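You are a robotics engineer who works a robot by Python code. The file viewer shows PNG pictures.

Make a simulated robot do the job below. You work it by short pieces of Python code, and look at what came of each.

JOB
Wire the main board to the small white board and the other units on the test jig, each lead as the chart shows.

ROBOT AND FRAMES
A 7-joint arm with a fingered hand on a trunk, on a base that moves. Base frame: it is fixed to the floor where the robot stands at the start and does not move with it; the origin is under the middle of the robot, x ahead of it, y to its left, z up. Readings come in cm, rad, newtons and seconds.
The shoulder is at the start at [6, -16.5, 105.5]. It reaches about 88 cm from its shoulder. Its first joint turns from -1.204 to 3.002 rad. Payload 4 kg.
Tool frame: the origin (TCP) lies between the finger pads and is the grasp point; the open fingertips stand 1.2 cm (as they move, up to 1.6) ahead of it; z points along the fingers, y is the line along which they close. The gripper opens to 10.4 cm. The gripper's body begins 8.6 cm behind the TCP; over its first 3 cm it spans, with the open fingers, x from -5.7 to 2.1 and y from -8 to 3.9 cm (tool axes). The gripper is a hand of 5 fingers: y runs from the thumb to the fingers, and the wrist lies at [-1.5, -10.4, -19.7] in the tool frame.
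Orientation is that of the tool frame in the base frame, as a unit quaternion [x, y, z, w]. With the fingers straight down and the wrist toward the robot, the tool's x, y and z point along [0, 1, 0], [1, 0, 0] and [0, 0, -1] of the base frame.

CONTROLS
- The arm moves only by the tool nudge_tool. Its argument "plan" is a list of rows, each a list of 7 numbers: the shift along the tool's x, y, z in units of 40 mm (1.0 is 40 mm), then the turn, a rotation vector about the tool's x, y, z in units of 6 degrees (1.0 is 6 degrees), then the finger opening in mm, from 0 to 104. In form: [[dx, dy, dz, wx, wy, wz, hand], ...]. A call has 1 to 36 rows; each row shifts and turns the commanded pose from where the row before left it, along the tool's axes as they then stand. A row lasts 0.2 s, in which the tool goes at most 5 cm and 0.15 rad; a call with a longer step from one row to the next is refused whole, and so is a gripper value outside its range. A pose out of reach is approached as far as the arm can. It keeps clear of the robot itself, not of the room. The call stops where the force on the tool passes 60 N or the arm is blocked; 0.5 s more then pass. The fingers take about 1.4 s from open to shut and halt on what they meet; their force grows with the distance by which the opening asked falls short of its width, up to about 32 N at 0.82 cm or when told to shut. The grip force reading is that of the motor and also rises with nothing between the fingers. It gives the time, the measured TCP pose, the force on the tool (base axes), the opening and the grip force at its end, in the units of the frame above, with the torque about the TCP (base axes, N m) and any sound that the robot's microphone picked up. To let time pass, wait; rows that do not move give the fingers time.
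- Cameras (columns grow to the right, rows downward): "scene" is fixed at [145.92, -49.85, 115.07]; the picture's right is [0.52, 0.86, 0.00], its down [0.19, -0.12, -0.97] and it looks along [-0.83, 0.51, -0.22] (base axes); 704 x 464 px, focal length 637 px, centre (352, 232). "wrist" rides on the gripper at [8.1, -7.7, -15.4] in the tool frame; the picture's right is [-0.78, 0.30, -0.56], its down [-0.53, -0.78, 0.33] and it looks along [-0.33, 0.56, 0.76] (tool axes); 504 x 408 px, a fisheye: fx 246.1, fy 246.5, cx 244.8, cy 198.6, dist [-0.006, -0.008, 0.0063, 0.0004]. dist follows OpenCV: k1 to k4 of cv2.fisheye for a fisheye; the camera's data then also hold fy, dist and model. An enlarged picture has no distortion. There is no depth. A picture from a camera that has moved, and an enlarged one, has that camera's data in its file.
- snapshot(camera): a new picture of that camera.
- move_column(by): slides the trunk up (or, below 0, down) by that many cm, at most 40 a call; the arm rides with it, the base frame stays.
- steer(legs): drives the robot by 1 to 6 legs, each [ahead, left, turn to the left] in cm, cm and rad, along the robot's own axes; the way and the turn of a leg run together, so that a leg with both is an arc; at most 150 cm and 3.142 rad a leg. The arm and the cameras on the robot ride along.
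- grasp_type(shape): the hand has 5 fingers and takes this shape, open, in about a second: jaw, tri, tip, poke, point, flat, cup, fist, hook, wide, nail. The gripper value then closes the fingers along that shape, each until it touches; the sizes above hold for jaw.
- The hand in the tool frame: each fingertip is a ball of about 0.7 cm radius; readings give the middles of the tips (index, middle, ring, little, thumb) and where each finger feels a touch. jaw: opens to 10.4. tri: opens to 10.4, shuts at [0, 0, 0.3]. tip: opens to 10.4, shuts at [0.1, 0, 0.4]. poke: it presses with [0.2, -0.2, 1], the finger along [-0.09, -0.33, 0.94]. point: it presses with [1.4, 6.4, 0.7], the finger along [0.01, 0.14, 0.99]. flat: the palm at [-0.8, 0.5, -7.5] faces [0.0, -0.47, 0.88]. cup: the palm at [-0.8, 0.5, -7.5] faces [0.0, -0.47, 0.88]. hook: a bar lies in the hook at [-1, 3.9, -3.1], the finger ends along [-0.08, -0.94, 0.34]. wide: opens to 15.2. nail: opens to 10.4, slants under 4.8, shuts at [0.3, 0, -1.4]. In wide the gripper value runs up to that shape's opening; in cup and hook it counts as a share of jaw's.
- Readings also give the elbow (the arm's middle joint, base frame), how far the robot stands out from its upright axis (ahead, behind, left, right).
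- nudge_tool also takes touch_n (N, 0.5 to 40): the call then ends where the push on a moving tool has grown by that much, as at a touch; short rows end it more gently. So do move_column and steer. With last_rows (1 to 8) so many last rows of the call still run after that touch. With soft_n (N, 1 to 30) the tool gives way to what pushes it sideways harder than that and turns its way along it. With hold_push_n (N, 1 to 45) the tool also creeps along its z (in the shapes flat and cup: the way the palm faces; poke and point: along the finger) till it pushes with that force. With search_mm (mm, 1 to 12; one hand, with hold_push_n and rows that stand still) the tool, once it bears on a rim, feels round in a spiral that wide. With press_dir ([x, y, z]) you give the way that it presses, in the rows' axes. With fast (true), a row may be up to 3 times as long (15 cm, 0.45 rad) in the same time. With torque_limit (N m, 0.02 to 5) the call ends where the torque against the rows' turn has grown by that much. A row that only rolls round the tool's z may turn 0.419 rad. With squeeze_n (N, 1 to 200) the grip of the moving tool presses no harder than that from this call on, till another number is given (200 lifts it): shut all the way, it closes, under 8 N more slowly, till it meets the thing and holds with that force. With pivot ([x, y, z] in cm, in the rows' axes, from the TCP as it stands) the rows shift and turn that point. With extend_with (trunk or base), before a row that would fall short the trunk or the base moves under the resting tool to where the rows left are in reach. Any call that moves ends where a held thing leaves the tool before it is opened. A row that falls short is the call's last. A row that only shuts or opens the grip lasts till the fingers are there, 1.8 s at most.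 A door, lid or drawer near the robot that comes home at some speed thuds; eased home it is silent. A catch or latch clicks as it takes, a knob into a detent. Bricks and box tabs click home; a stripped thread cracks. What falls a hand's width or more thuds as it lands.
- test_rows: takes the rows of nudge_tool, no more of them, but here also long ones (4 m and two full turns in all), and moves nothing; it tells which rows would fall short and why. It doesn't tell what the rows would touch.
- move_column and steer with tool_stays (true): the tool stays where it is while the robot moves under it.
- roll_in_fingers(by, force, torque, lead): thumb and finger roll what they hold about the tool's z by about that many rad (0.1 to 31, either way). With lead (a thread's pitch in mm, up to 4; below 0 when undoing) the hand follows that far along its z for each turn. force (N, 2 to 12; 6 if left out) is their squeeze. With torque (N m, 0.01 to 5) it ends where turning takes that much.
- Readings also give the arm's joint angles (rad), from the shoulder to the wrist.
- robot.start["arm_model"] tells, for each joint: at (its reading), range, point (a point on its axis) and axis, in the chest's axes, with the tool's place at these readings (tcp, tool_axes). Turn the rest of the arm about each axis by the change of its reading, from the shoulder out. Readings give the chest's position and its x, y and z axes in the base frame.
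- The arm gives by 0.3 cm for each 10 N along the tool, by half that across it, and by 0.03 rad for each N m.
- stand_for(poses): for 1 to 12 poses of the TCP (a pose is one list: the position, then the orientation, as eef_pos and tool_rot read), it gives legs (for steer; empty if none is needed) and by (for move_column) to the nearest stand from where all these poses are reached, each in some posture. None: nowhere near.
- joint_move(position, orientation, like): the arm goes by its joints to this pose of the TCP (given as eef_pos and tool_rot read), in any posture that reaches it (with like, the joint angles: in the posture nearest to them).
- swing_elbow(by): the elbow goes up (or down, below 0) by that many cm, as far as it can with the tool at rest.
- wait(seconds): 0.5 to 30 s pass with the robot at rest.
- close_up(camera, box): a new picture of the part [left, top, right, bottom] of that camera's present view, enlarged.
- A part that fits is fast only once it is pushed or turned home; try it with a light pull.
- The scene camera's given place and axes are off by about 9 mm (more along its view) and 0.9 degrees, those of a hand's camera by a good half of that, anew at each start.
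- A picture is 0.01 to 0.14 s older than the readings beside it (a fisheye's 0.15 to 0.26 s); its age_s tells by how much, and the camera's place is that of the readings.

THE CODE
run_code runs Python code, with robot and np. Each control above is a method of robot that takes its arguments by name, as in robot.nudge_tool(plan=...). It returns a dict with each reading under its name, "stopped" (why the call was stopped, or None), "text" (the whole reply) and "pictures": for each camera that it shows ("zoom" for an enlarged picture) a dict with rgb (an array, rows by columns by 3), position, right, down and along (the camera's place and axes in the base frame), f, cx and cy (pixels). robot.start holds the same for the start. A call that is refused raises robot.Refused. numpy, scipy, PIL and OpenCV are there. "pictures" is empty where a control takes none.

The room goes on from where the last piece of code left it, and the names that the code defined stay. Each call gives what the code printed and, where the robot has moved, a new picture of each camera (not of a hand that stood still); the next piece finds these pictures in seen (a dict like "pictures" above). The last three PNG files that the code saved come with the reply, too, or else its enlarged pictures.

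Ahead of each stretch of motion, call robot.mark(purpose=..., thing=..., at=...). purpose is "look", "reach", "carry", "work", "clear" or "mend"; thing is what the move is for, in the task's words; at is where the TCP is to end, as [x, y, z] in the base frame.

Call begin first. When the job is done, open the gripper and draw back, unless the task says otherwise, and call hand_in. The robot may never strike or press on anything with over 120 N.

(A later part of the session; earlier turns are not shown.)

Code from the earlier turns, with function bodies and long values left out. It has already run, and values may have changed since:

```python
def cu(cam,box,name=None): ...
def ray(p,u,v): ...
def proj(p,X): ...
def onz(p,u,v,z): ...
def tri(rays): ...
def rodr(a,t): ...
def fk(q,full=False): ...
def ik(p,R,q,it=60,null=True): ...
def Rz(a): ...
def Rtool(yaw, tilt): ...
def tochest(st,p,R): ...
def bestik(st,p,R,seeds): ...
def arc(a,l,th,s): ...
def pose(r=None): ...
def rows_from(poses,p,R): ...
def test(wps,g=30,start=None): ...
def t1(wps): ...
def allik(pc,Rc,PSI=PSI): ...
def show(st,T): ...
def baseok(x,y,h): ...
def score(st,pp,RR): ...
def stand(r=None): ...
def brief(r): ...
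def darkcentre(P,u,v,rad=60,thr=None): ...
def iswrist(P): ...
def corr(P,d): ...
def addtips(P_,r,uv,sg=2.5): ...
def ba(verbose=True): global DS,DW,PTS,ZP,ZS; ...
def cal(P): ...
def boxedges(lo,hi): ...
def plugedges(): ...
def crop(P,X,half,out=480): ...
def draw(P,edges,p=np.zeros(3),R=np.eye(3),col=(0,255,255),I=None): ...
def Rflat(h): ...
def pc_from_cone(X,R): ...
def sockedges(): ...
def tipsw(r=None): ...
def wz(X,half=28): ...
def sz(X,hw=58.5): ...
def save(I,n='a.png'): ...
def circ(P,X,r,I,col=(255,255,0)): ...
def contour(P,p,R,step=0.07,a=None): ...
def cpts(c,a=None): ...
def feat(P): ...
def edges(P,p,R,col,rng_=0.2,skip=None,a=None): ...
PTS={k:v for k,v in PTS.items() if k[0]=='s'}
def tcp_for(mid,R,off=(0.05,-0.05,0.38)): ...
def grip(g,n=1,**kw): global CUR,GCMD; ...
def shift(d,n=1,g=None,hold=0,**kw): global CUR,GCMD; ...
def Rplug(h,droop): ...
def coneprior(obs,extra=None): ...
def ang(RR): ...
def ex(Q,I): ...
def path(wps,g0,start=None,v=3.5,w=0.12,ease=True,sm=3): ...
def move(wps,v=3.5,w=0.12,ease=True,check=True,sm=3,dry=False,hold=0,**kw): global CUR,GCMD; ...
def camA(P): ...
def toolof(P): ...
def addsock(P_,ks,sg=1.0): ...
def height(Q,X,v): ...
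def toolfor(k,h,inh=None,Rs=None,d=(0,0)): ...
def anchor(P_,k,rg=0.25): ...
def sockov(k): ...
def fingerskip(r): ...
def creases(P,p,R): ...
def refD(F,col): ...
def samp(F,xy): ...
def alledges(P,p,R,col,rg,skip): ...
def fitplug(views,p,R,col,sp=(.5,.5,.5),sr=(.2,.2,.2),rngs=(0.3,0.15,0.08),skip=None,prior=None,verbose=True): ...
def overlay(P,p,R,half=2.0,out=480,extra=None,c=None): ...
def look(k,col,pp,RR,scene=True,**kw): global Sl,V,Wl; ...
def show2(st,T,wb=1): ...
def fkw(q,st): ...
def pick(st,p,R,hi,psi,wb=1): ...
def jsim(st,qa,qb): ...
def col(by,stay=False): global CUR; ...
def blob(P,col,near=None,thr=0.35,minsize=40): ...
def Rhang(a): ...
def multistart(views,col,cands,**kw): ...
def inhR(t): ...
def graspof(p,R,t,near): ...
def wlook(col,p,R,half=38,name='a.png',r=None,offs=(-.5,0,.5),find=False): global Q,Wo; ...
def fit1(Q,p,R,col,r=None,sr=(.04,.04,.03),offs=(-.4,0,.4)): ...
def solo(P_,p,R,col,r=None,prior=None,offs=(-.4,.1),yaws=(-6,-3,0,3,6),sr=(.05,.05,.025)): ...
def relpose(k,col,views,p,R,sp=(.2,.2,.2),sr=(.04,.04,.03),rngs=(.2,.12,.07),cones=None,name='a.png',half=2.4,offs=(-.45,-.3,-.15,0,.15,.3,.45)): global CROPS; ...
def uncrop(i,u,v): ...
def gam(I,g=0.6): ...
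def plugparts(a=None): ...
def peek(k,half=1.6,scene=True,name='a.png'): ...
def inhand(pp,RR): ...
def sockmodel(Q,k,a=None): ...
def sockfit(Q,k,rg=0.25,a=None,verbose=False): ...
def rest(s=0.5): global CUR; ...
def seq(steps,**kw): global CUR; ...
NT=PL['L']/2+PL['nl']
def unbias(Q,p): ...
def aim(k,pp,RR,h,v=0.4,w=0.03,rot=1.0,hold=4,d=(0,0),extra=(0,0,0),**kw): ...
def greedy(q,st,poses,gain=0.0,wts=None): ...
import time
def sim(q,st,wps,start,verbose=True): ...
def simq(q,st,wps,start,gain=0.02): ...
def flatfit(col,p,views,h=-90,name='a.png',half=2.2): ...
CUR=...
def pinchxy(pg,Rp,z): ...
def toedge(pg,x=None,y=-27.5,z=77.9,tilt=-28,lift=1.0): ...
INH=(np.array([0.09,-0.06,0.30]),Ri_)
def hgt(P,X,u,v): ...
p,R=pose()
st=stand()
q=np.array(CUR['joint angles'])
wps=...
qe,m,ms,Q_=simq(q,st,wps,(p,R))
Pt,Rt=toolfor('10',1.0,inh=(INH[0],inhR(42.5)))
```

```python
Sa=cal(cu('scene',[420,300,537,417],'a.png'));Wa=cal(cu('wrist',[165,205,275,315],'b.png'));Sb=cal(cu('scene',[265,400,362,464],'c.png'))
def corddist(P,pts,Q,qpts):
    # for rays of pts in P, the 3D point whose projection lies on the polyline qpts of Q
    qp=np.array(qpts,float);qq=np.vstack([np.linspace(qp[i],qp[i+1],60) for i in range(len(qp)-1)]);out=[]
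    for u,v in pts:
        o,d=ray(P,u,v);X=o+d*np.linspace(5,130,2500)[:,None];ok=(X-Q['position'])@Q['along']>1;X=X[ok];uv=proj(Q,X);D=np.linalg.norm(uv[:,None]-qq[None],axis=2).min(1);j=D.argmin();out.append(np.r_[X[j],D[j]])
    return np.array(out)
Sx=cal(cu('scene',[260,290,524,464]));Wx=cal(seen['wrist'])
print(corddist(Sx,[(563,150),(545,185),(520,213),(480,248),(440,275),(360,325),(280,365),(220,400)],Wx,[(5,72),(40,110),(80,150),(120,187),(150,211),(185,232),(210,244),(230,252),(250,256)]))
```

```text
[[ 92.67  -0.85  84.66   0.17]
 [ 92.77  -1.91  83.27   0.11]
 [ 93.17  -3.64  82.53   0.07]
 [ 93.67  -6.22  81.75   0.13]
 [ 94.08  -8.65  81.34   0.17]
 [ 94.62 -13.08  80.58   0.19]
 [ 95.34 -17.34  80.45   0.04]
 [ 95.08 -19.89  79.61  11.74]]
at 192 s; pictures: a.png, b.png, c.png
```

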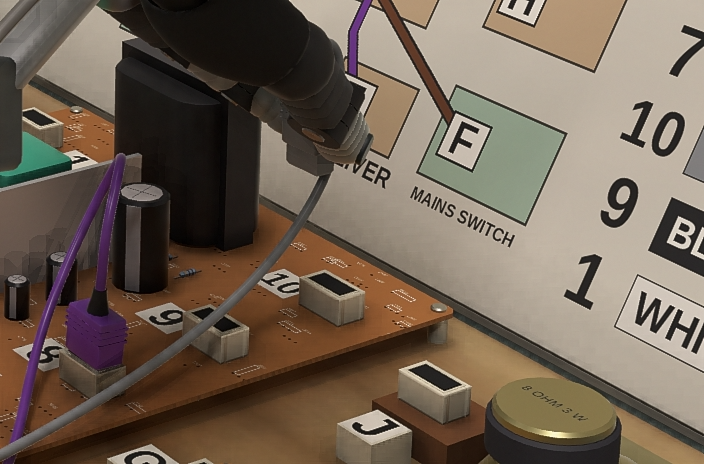

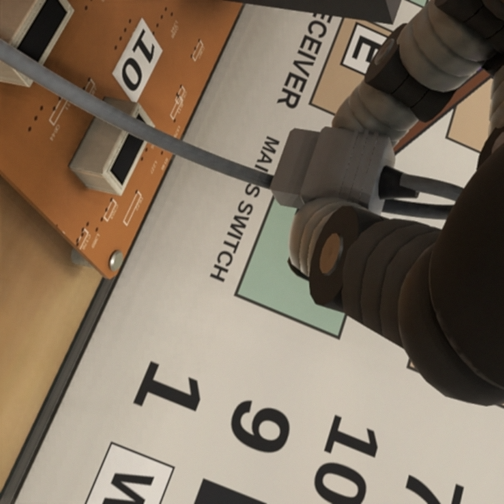

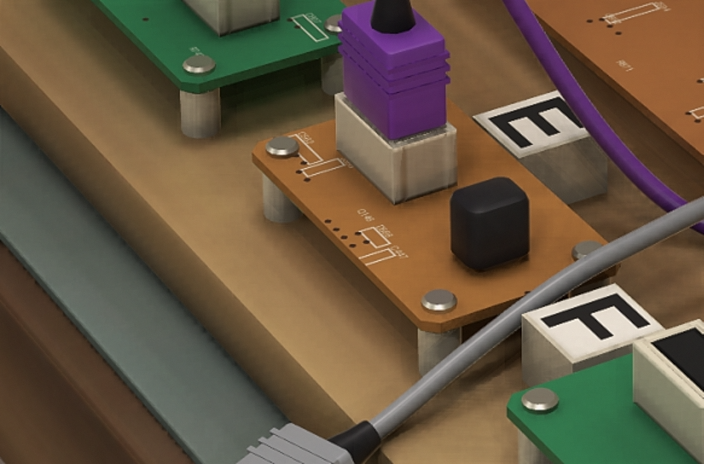

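```python
print(onz(Sb,378,432,79.3),onz(Sb,330,440,79.1))
Rt=toolfor('10',0,inh=(INH[0],inhR(42.5)))[1];T10=lambda h,dx,dy:toolfor('10',h,inh=(INH[0],inhR(42.5)),d=(dx,dy))[0]
move([(T10(1.8,2.0,-0.6),Rt,0),(T10(0.5,2.0,0.0),Rt,0),(T10(0.5,0.0,0.0),Rt,0)],v=0.9,sm=2,hold=4,check=False,touch_n=4)
peek('10',half=2.6)
```

```text
[ 96.36 -23.51  79.3 ] [ 95.91 -24.01  79.1 ]
t 195.6 pos [92.43, -0.17, 83.1] rot [-0.659, 0.66, 0.255, 0.257] F [-0.5, -0.2, 0.0] T [0.0, -0.02, -0.01] gap 0.88 grip 18.1 stopped None
    ['mean force: [-0.22, -0.19, 0.2]', 'touch: [[0.07, 0.72, 0.39], -, -, -, [0.14, -0.92, 0.35]]', "joints allow a turn about the tool's z of: [2.793, -3.142]"]
at 196 s; pictures: scene, wrist, a.png
```

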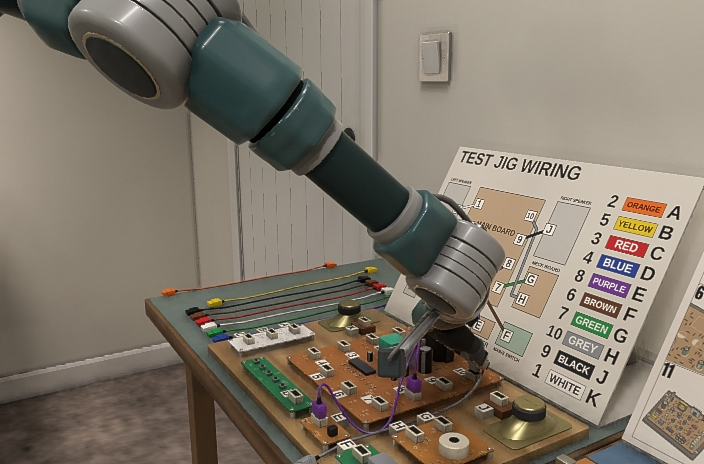

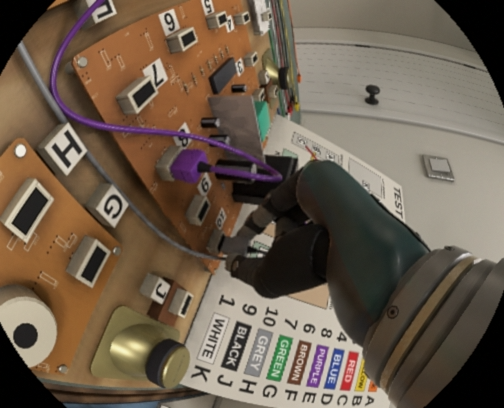

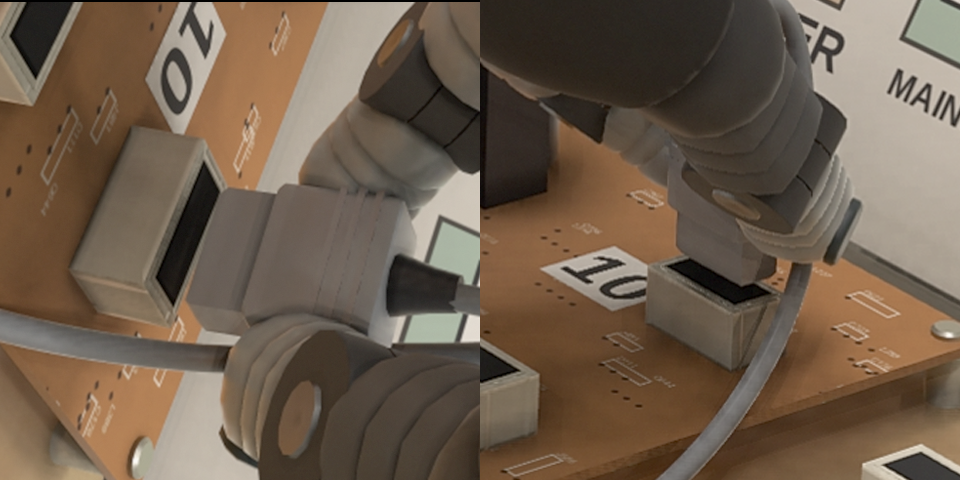

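```python
p,R=pose();pp,RR=look('10','grey',p+R@INH[0],R@INH[1]);print(inhand(pp,RR))
```

```text
socket 10 shift cm [-0.02  0.03] edges [10 10  0 10 10 10 10]
  socket 10 shift cm [-0.01 -0.  ] edges [10  6  0 10 10  3  9]
nose rel [ 0.2  -0.06  0.3 ] rot err deg [-2.  -1.4 -1.8] inliers [70, 43] along ray 0.11
(array([ 0.16, -0.19,  0.25]), array([[ 0.  ,  0.71,  0.7 ],
       [-1.  ,  0.03, -0.02],
       [-0.04, -0.7 ,  0.71]]))
at 196 s; pictures: a.png
```

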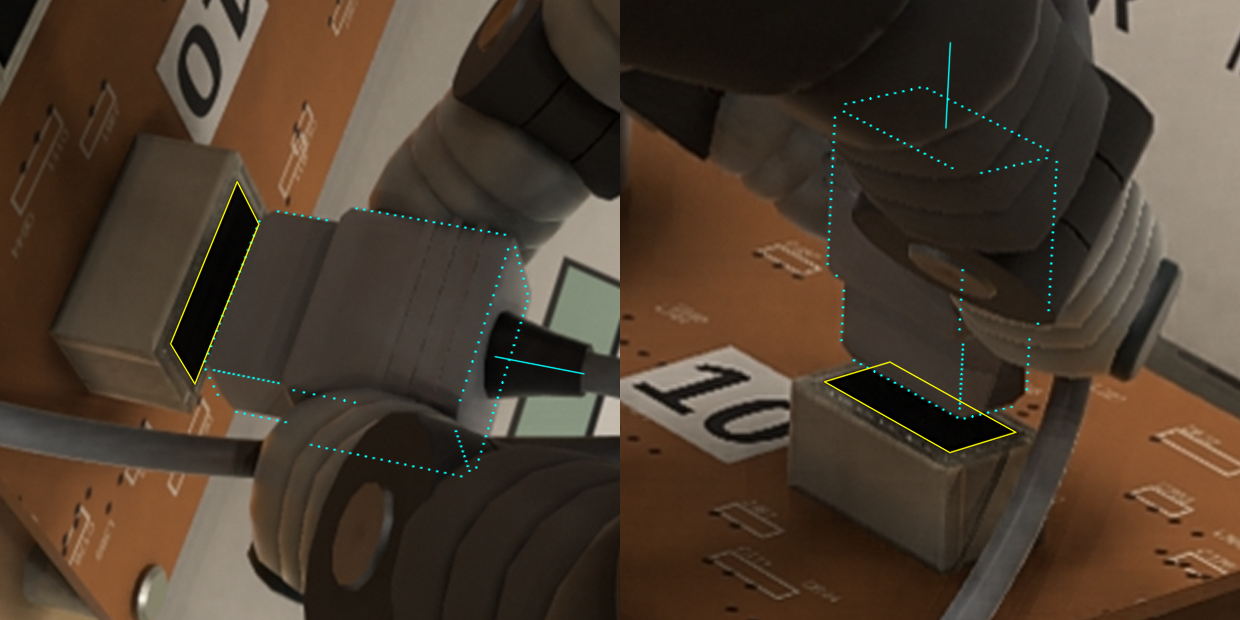

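```python
robot.mark(purpose='work',thing='grey plug into socket 10',at=[92.25,-0.15,82.0])
pp,RR=aim('10',pp,RR,0.22,d=(-0.04,0),extra=(0,1.5,0));pp,RR=look('10','grey',pp,RR)
```

```text
t 197.4 pos [92.05, -0.08, 83.1] rot [0.658, -0.65, -0.289, -0.247] F [0.5, 0.0, -0.2] T [0.0, -0.01, 0.02] gap 0.9 grip 17.5 stopped None
    ['mean force: [-0.06, 0.0, 0.12]', 'touch: [[0.12, 0.68, 0.38], -, -, -, [0.07, -0.91, 0.26]]', "joints allow a turn about the tool's z of: [2.793, -3.142]"]
  socket 10 shift cm [-0.01 -0.  ] edges [10 10  0 10 10 10 10]
  socket 10 shift cm [-0.01  0.01] edges [10 10  0 10 10  5  8]
nose rel [-0.17  0.01  0.23] rot err deg [-0.1  1.3 -0.5] inliers [60, 45] along ray 0.07
at 197 s; pictures: scene, wrist, a.png
```

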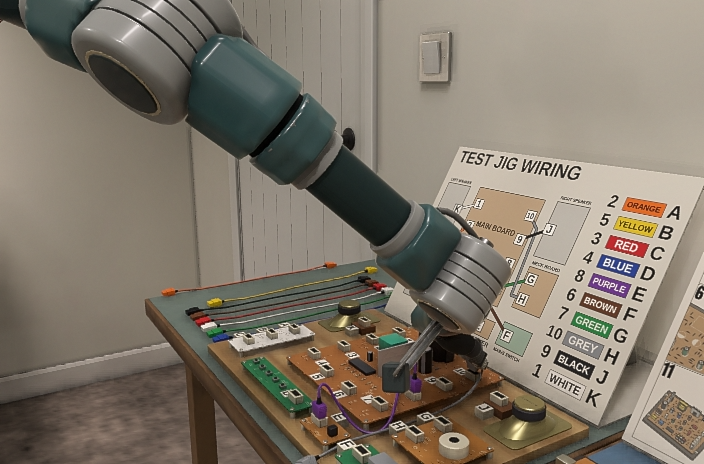

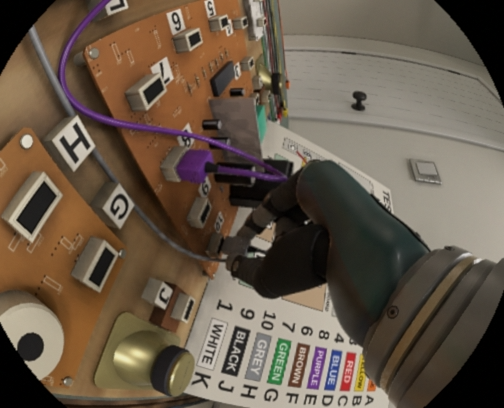

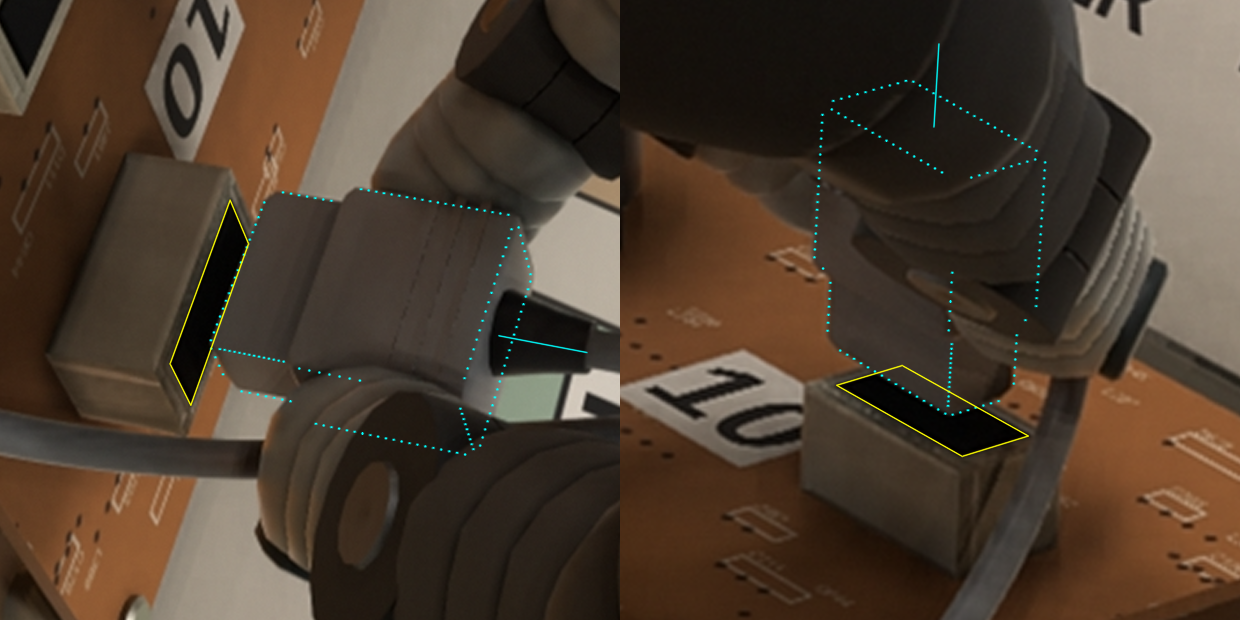

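```python
def track(pp,RR,r0):
    p0,R0_=pose(r0);p,R=pose();dR=R@R0_.T;return p+dR@(pp-p0),dR@RR
def noserel(k,pp,RR):return pp+RR[:,2]*NT-PTS['s'+k]
r0=CUR;shift([0.13,0,-0.12],hold=3);pp,RR=track(pp,RR,r0);print(noserel('10',pp,RR))
```

```text
t 198.3 pos [92.23, -0.12, 82.98] rot [0.658, -0.65, -0.289, -0.247] F [-0.1, -0.2, -0.2] T [-0.01, -0.01, 0.02] gap 0.9 grip 17.7 stopped None
    ['mean force: [0.32, -0.69, -0.17]', 'touch: [[0.11, 0.71, 0.4], -, -, -, [0.18, -0.87, 0.33]]', "joints allow a turn about the tool's z of: [2.793, -3.142]"]
[ 0.01 -0.03  0.11]
at 198 s; pictures: scene, wrist
```

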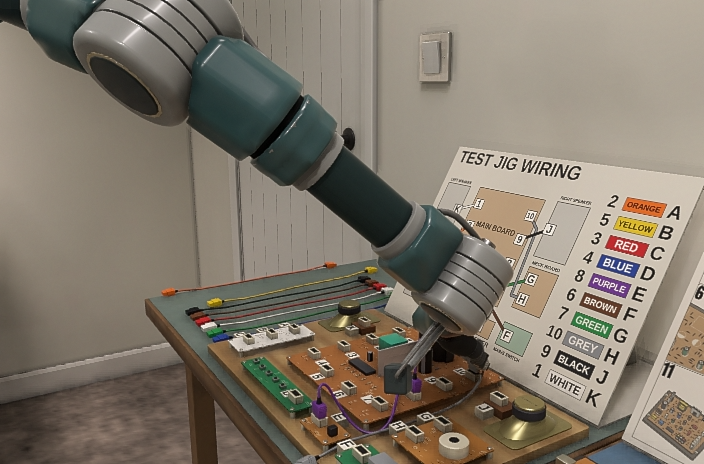

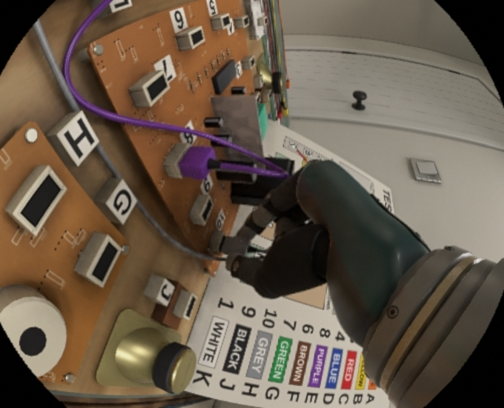

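```python
r0=CUR;shift([-0.03,0.02,-0.7],n=4,hold=3,touch_n=5);pp,RR=track(pp,RR,r0);print(noserel('10',pp,RR))
if CUR['stopped']:rest()
pp,RR=look('10','grey',pp+[0,0,.2],RR,offs=(-.15,0,.15));peek('10',name='b.png')
```

```text
t 200.0 pos [92.15, -0.16, 82.46] rot [0.658, -0.65, -0.289, -0.247] F [0.2, -0.2, 1.5] T [0.02, 0.04, 0.03] gap 0.9 grip 17.9 stopped stopped in row 6: the force on the tool changed by as much as was asked; the commanded pose now lies on the row's line, as far along as the tool got
    ['mean force: [-0.15, 0.11, 5.31]', 'touch: [[0.15, 0.74, 0.44], -, -, -, [-0.02, -0.81, 0.29]]', "joints allow a turn about the tool's z of: [2.793, -3.142]", "stopped in row 6: the force on the tool changed by as much as was asked; the commanded pose now lies on the row's line, as far along as the tool got"]
[-0.07 -0.07 -0.41]
t 200.5 pos [92.15, -0.17, 82.46] rot [0.658, -0.65, -0.289, -0.247] F [-0.6, 0.2, 1.9] T [0.01, 0.01, 0.01] gap 0.9 grip 17.7 stopped None
    ['mean force: [-0.27, 0.5, 2.2]', 'touch: [[-0.02, 0.65, 0.34], -, -, -, [0.01, -0.79, 0.34]]']
  socket 10 shift cm [-0.07 -0.04] edges [10 10  0 10 10  0  1]
  socket 10 shift cm [-0.03  0.02] edges [10 10  0  9 10  0  0]
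nose rel [-0.03  0.07 -0.01] rot err deg [0.4 0.3 1. ] inliers [61, 34] along ray 0.05
at 201 s; pictures: scene, wrist, a.png, b.png
```

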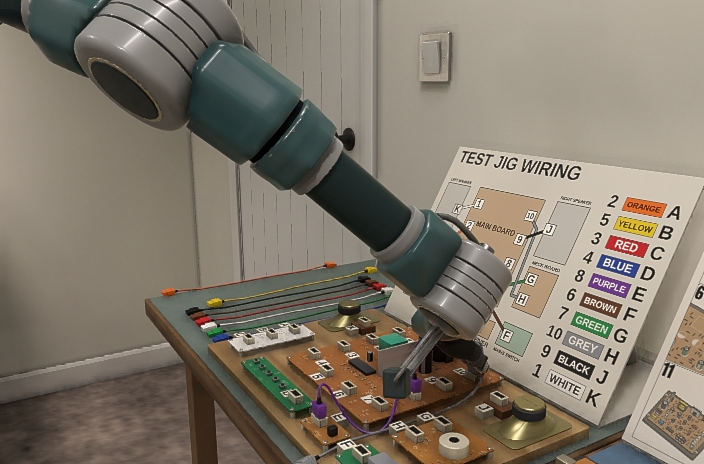

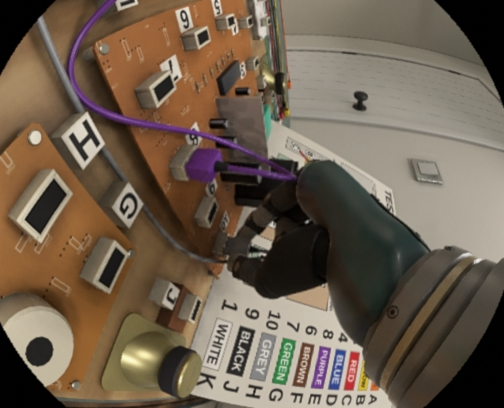

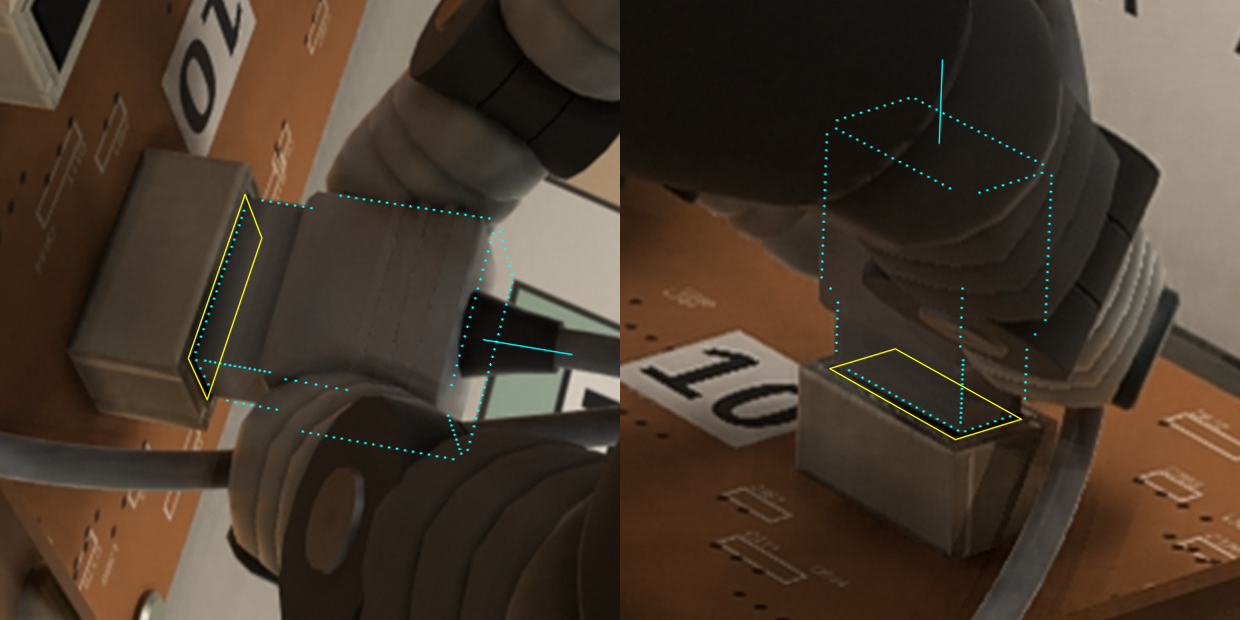

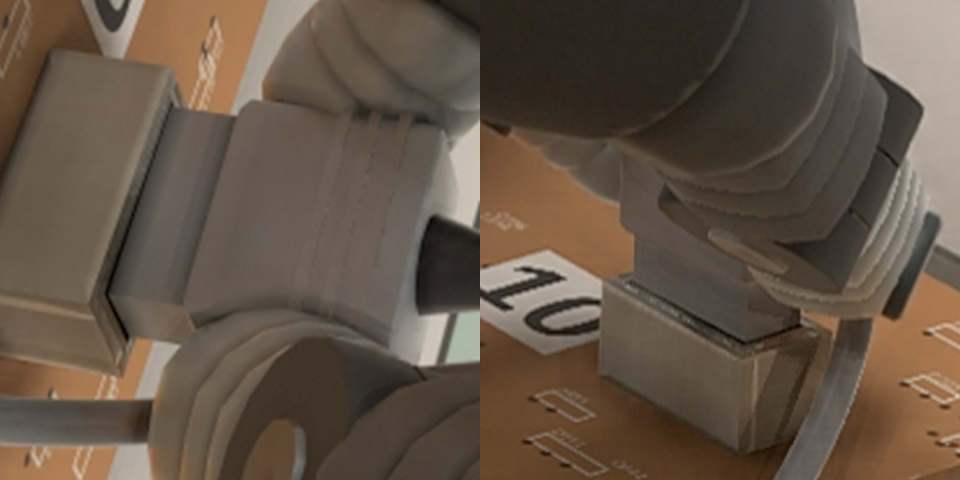

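```python
shift([0,0,-1.05],n=5,hold=3,touch_n=14)
if CUR['stopped']:rest()
peek('10')
```

```text
t 202.3 pos [92.18, -0.24, 81.99] rot [0.657, -0.651, -0.29, -0.248] F [-1.4, -1.9, 13.6] T [0.0, 0.02, -0.07] gap 0.9 grip 18.5 stopped None
    ['mean force: [-0.45, -1.37, 13.05]', 'touch: [[0.03, 0.88, 0.38], -, -, -, [-0.33, -0.7, 0.33]]', "joints allow a turn about the tool's z of: [2.793, -3.142]"]
at 202 s; pictures: scene, wrist, a.png
```

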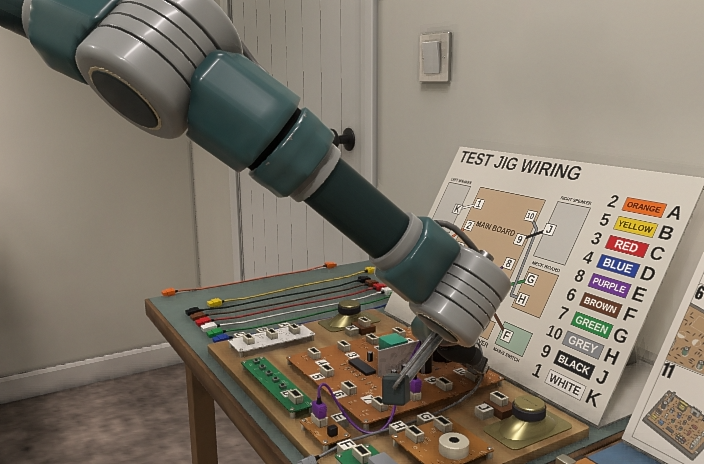

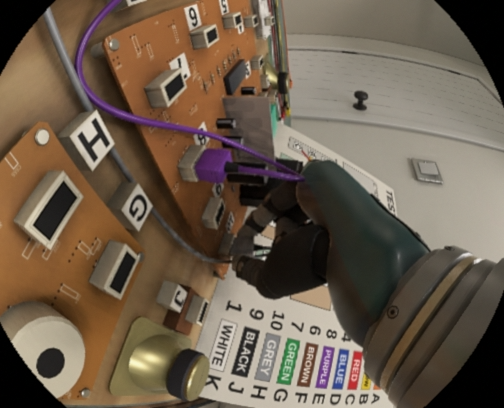

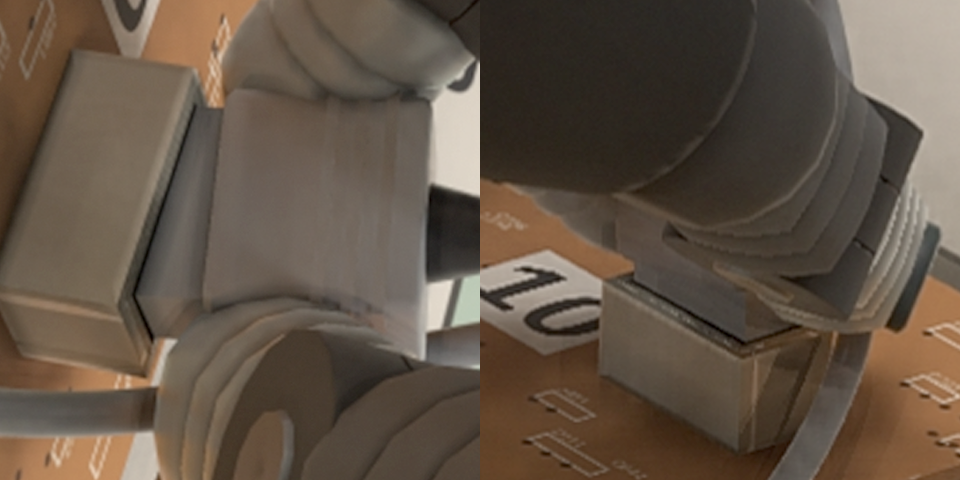

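```python
print(CUR['fingertips']);print(r0['fingertips'])
pp2,RR2=look('10','grey',pp+[-.15,0,-.15],rodr(np.array([0,1.,0]),np.radians(-9))@RR,offs=(-.15,0,.15),sr=(.1,.1,.1))
```

```text
[[0.08, 1.31, 0.45], [-0.83, -0.27, -5.88], [-2.47, -0.55, -6.49], [-3.64, -0.46, -7.02], [-0.31, -1.08, 0.19]]
[[0.08, 1.13, 0.42], [-0.83, -0.27, -5.88], [-2.47, -0.55, -6.49], [-3.64, -0.46, -7.02], [0.03, -1.33, 0.27]]
  socket 10 shift cm [ 0.1  -0.03] edges [10 10  0 10 10  0  4]
  socket 10 shift cm [-0.02  0.02] edges [10  8  0 10 10  4  2]
nose rel [-0.17 -0.01  0.07] rot err deg [ 7.3 -1.3 -0.7] inliers [38, 16] along ray -0.26
at 202 s; pictures: a.png
```

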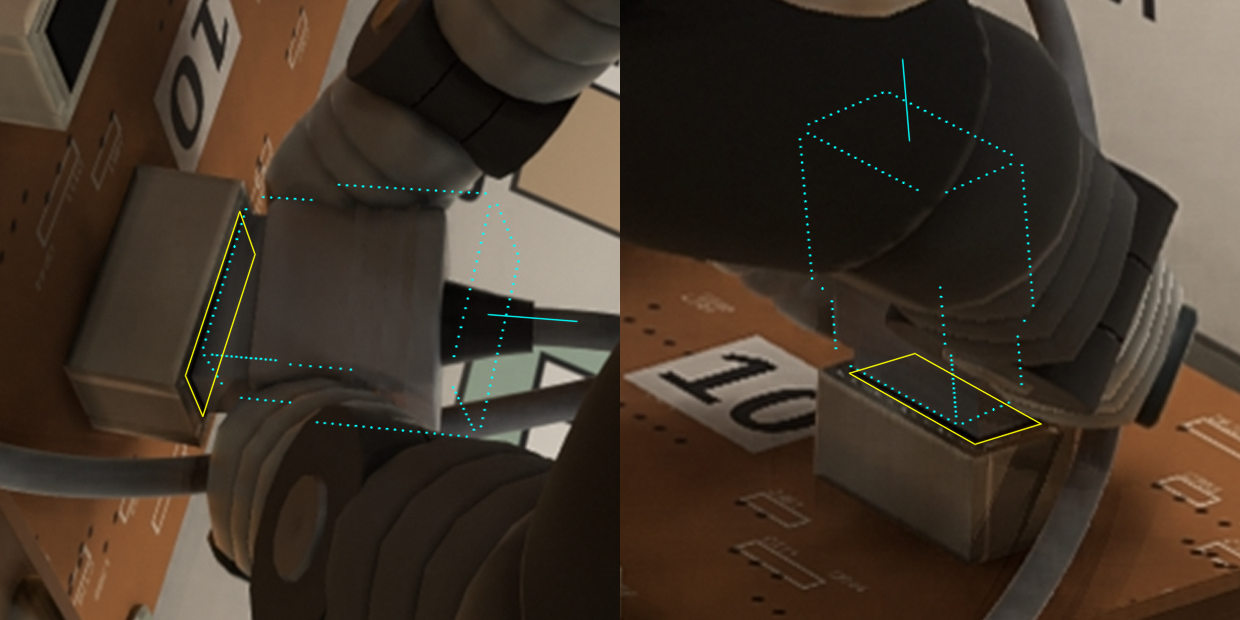

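```python
seq([([0.05,0,0.3],(0,8,-4.5),5),([0,0,0],None,3)],piv=np.array([0,0.1,-0.4]));print(CUR['fingertips']);peek('10')
```

```text
t 204.0 pos [92.42, -0.18, 82.07] rot [-0.609, 0.69, 0.326, 0.215] F [-0.6, -1.7, 5.6] T [0.0, 0.01, -0.01] gap 0.9 grip 18.2 stopped None
    ['mean force: [-0.92, -1.58, 6.43]', 'touch: [[0.01, 0.87, 0.45], -, -, -, [-0.2, -0.66, 0.24]]', "joints allow a turn about the tool's z of: [2.618, -3.142]"]
[[0.08, 1.31, 0.45], [-0.83, -0.27, -5.88], [-2.47, -0.55, -6.49], [-3.64, -0.46, -7.02], [-0.31, -1.08, 0.19]]
at 204 s; pictures: scene, wrist, a.png
```

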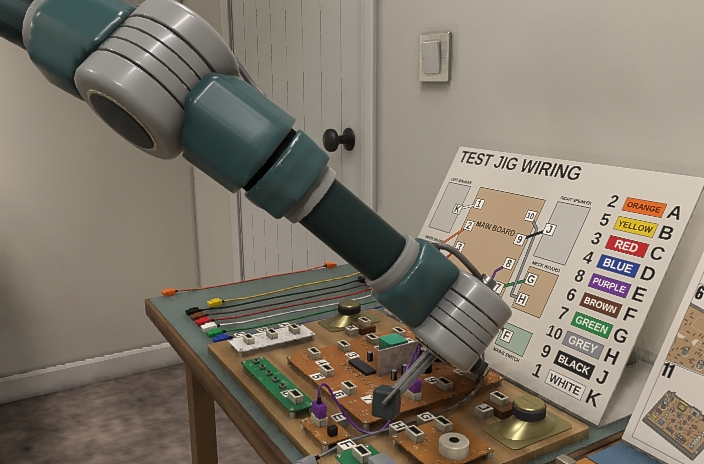

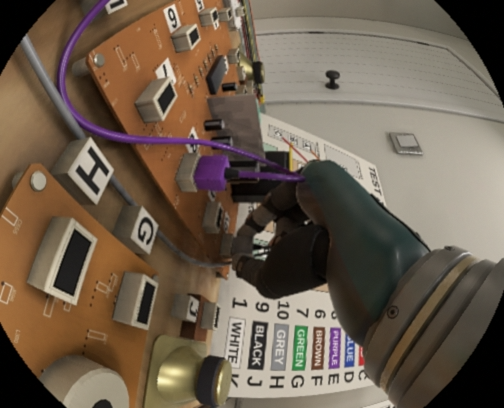

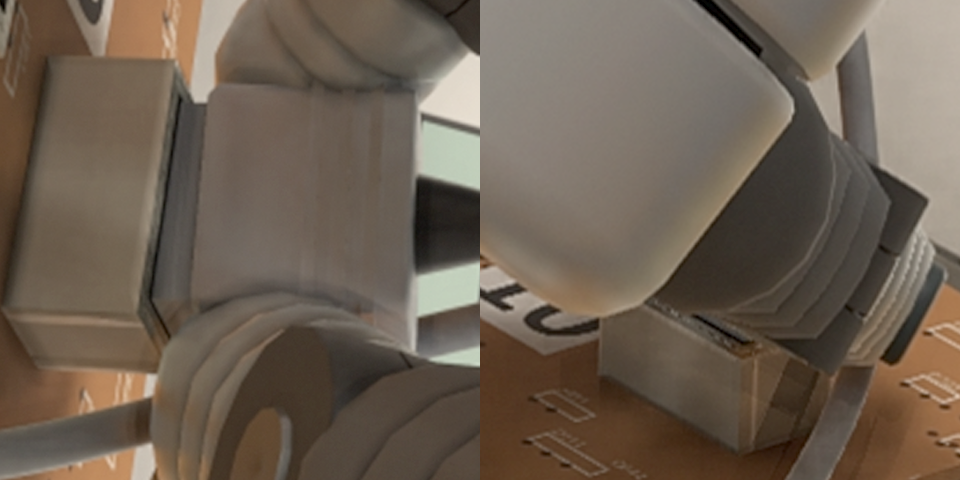

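```python
seq([([0.03,0.03,-0.55],(0,2,-1),4),([0,0,0],None,3)],piv=np.array([0,0.1,-0.4]),touch_n=10)
if CUR['stopped']:rest()
print(CUR['fingertips']);peek('10')
```

```text
t 205.6 pos [92.28, -0.15, 81.71] rot [-0.597, 0.7, 0.335, 0.201] F [0.0, -3.4, 12.0] T [-0.01, -0.01, -0.05] gap 0.9 grip 18.1 stopped None
    ['mean force: [-0.82, -3.51, 11.62]', 'touch: [[0.02, 0.83, 0.34], -, -, -, [-0.34, -0.68, 0.17]]', "joints allow a turn about the tool's z of: [2.618, -3.142]", 'heard: snap']
[[0.08, 1.31, 0.45], [-0.83, -0.27, -5.88], [-2.47, -0.55, -6.49], [-3.64, -0.46, -7.02], [-0.36, -1.17, 0.17]]
at 206 s; pictures: scene, wrist, a.png
```

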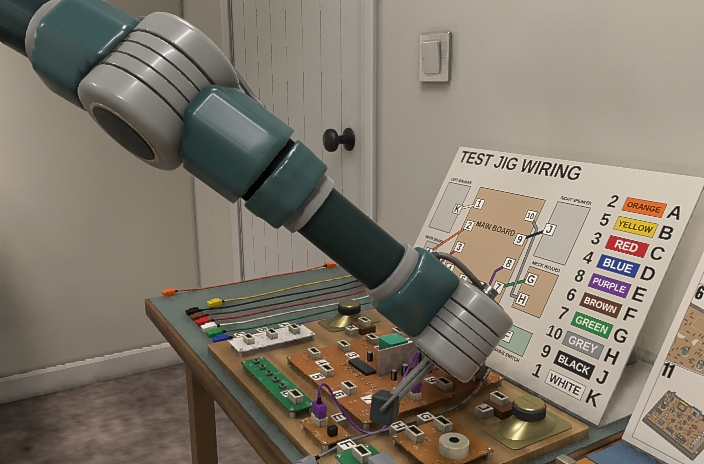

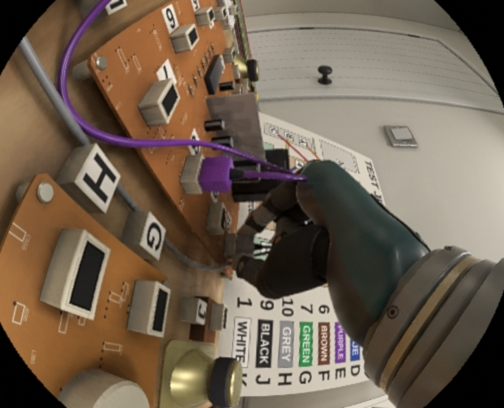

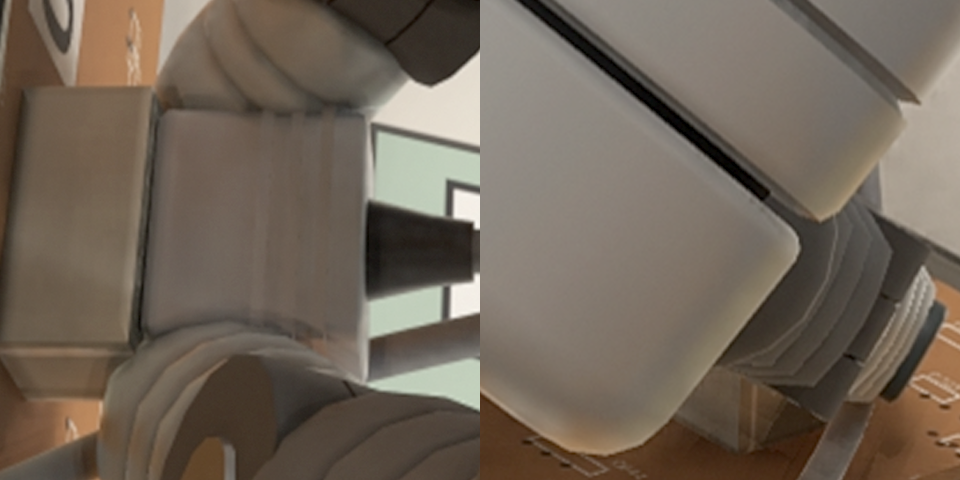

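```python
seq([([-0.03,0.05,0.85],(0,-6,3),4),([0,0,0],None,3)],piv=np.array([0,0.1,-0.1]))
peek('10')
```

```text
t 207.1 pos [92.27, -0.2, 81.96] rot [-0.631, 0.674, 0.308, 0.231] F [-0.6, -2.1, 0.8] T [-0.02, -0.03, 0.02] gap 0.91 grip 18.1 stopped None
    ['mean force: [-0.83, -2.08, 0.85]', 'touch: [[-0.02, 0.92, 0.39], -, -, -, [-0.08, -0.76, 0.28]]', "joints allow a turn about the tool's z of: [2.793, -3.142]"]
at 207 s; pictures: scene, wrist, a.png
```

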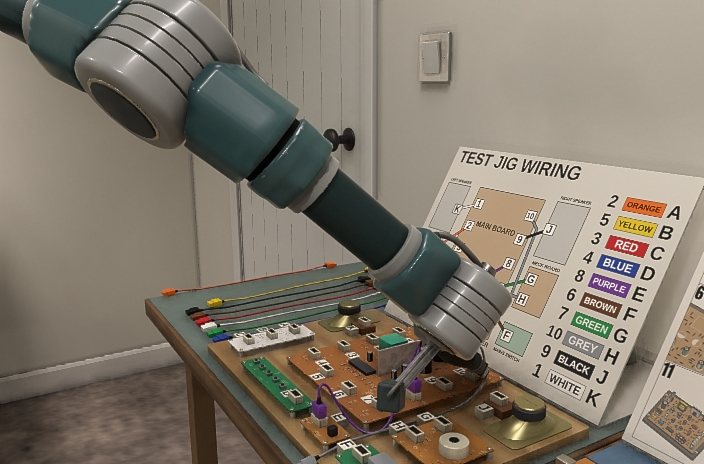

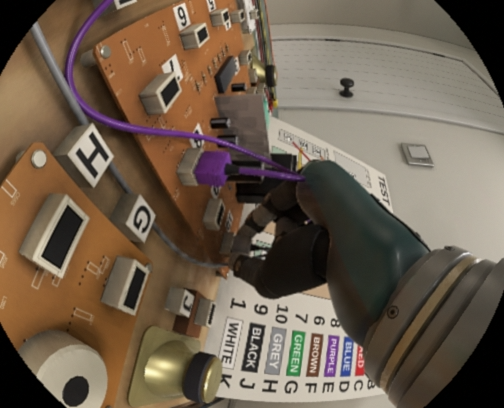

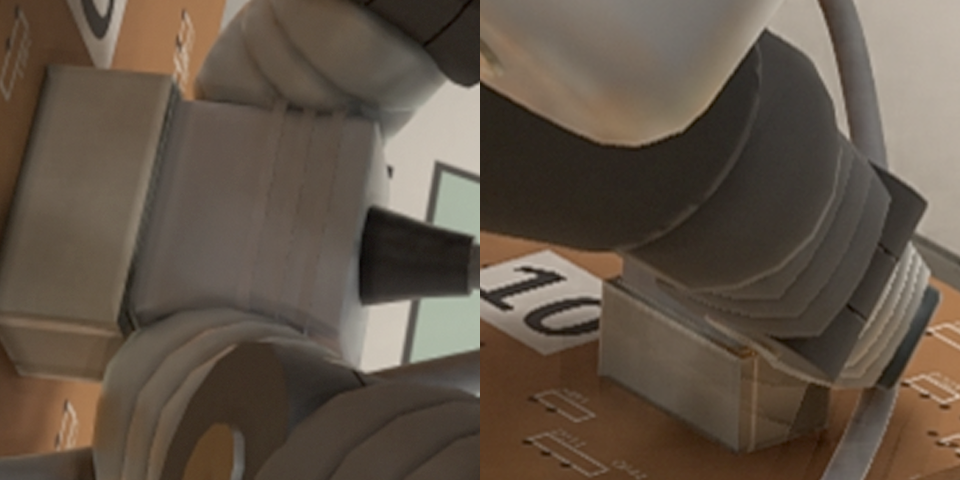

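```python
shift([0,0.1,0.38],n=2,hold=3)
print(CUR['mean force']);peek('10',scene=False)
robot.mark(purpose='clear',thing='grey plug in socket 10',at=[94,-12,93])
p,R=pose();shift([0,0,-0.25],g=0);grip(23)
p,R=pose();Rn=Rtool(180,38)
move([(p-R[:,2]*3.5+[0,0,1],R,23),([93.5,-9,91],Rn,23),([96,-22,90],Rtool(180,10),23)],v=2.5,hold=3)
Z=cu('scene',[280,310,514,464],'b.png')
```

```text
t 208.6 pos [92.44, 0.0, 82.21] rot [-0.635, 0.672, 0.307, 0.228] F [1.2, -1.5, -6.1] T [-0.05, 0.0, 0.02] gap 0.93 grip 17.8 stopped None
    ['mean force: [0.45, -2.44, -6.02]', 'touch: [[0.08, 0.76, 0.41], -, -, -, [0.27, -0.83, 0.34]]', "joints allow a turn about the tool's z of: [2.793, -3.142]"]
[0.45, -2.44, -6.02]
t 209.0 pos [92.33, -0.02, 82.17] rot [-0.634, 0.672, 0.306, 0.23] F [1.1, -2.5, -3.1] T [-0.04, -0.02, -0.01] gap 0.86 grip 18.5 stopped None
    ['touch: [[0.08, 0.83, 0.37], -, -, -, [0.11, -0.81, 0.27]]', "joints allow a turn about the tool's z of: [2.793, -3.142]"]
t 210.9 pos [92.31, 0.03, 82.19] rot [-0.634, 0.671, 0.307, 0.229] F [-0.5, 0.1, -0.3] T [0.01, 0.0, 0.02] gap 2.16 grip 0.1 stopped None
    ['mean force: [0.26, -1.26, -0.82]', "joints allow a turn about the tool's z of: [2.793, -3.142]"]
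t 214.3 pos [95.74, -21.98, 89.93] rot [-0.702, 0.707, 0.061, 0.064] F [0.3, -0.3, -0.3] T [0.02, -0.03, -0.01] gap 2.16 grip 0.1 stopped None
    ['mean force: [-0.21, 0.1, -0.17]', "joints allow a turn about the tool's z of: [4.014, -3.665]"]
at 214 s; pictures: scene, wrist, a.png, b.png
```

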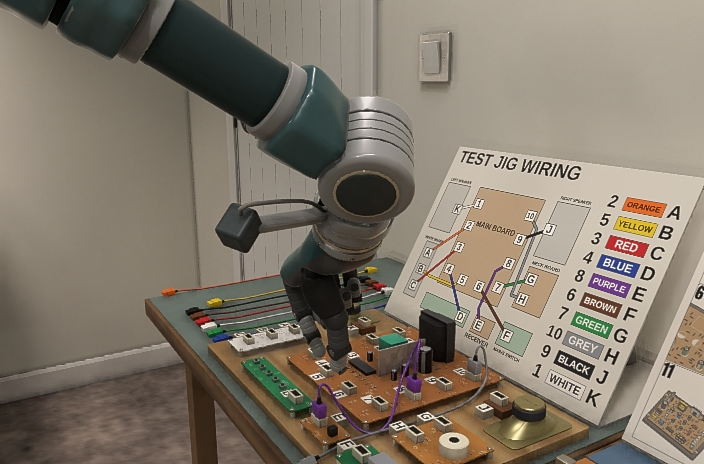

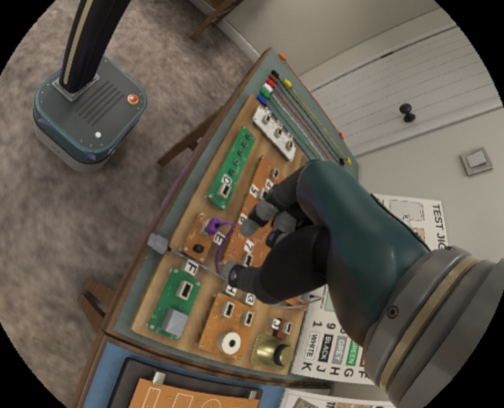

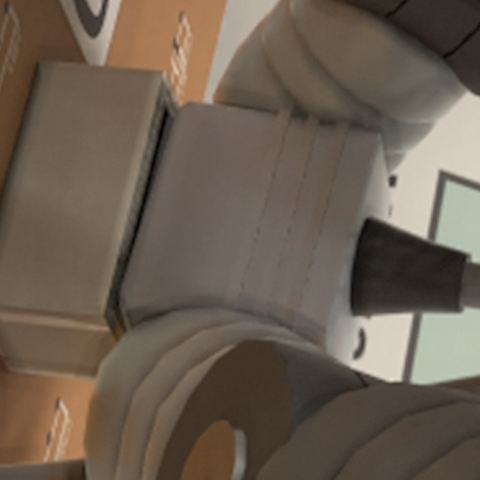

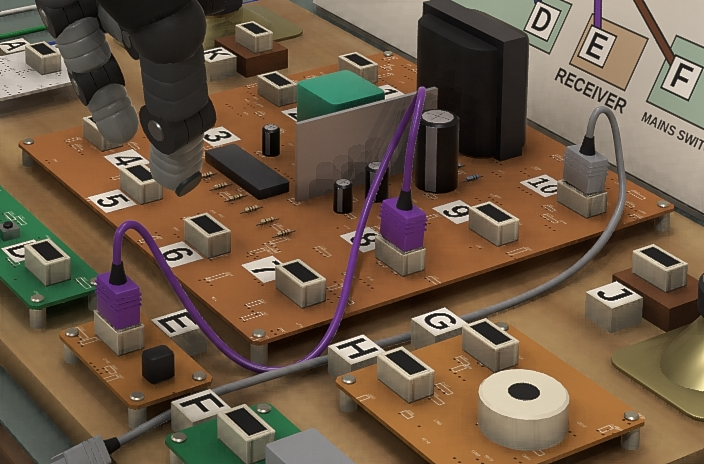

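```python
c=PTS['s10']+[0,0,.7];c8=PTS['s8']+[0,0,.7];save(np.hstack([gam(crop(cal(sz(x)),x,2,480)['rgb'],.7) for x in (c,c8)]),'b.png')
g0=np.array([96.3,-24.9,78.7]);Wg=cal(wz(g0,32));Sg=cal(sz(g0))
a,b=multistart([Wg,Sg],'grey',[(g0+[dx,dy,0],Rplug(-90+h,dr)) for dx in(-.3,.2) for dy in(-.3,.2) for h in(-8,4) for dr in (15,)],sp=(.8,.8,.8),sr=(.2,.2,.2))
print(a,ang(b));save(np.hstack([overlay(Q_,a,b,3.5,600) for Q_ in (Wg,Sg)]),'a.png')
```

```text
best inliers 82
[ 95.95 -24.4   78.62] droop 4.6 head 5.8 roll 0.7
at 214 s; pictures: b.png, a.png
```

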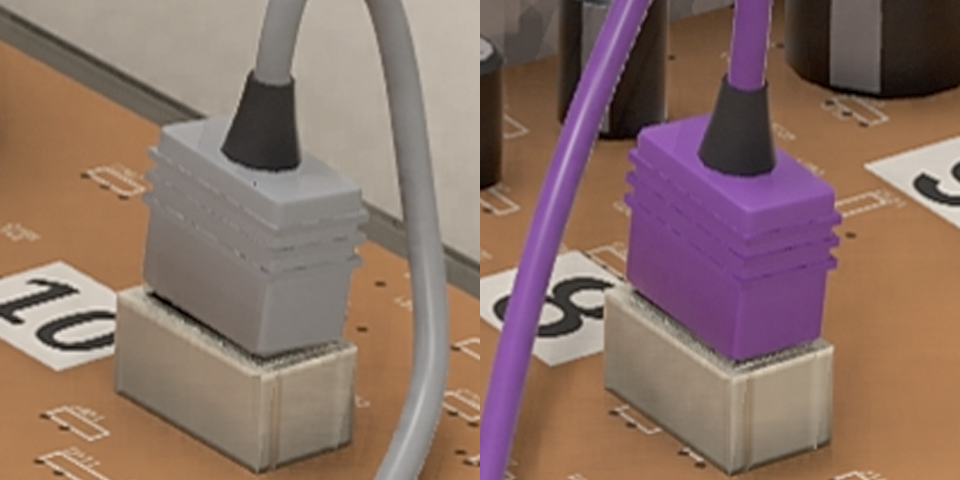

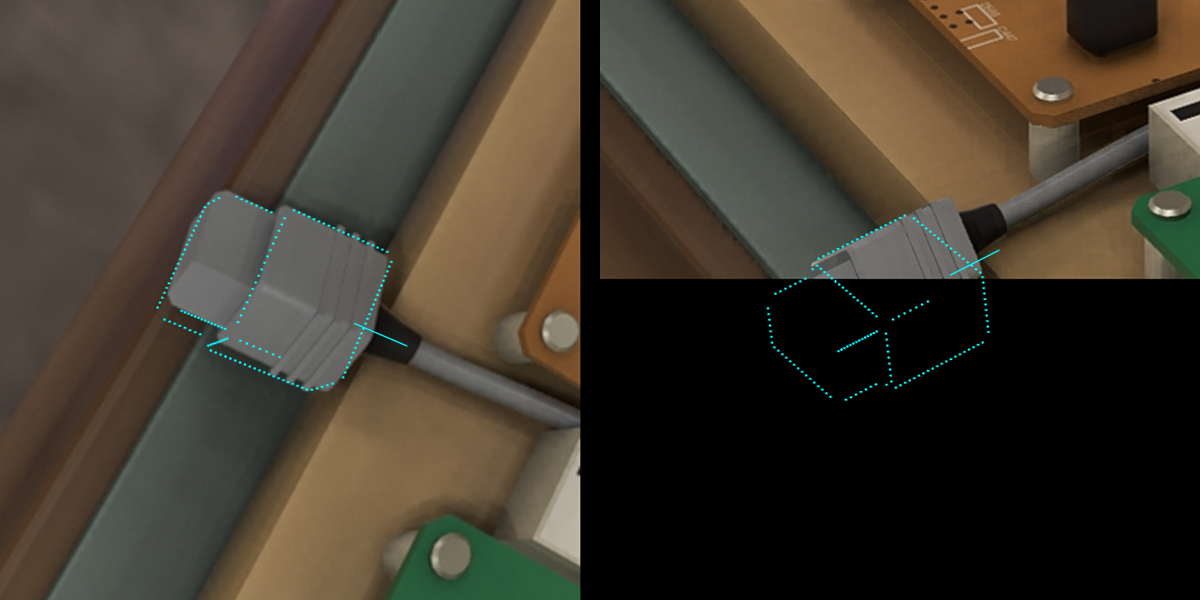

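```python
g0=np.array([96.2,-24.5,79.0])
cands=[(g0+[dx,0,dz],Rplug(-90+h,dr)@Rz(np.radians(ro))) for dx in(-.2,.2) for dz in(-.2,.2) for h in(0,) for dr in (8,22) for ro in(-60,-40,-20,20,40,60)]
a,b=multistart([Wg,Sg],'grey',cands,sp=(.8,.8,.8),sr=(.25,.25,.25))
print(a,ang(b),b);save(np.hstack([overlay(Q_,a,b,2.5,600) for Q_ in (Wg,Sg)]),'a.png')
```

```text
best inliers 118
[ 96.05 -24.56  79.14] droop 6.6 head -2.0 roll 37.9 [[ 0.79 -0.61  0.05]
 [-0.03 -0.12 -0.99]
 [ 0.61  0.78 -0.12]]
at 214 s; pictures: a.png
```

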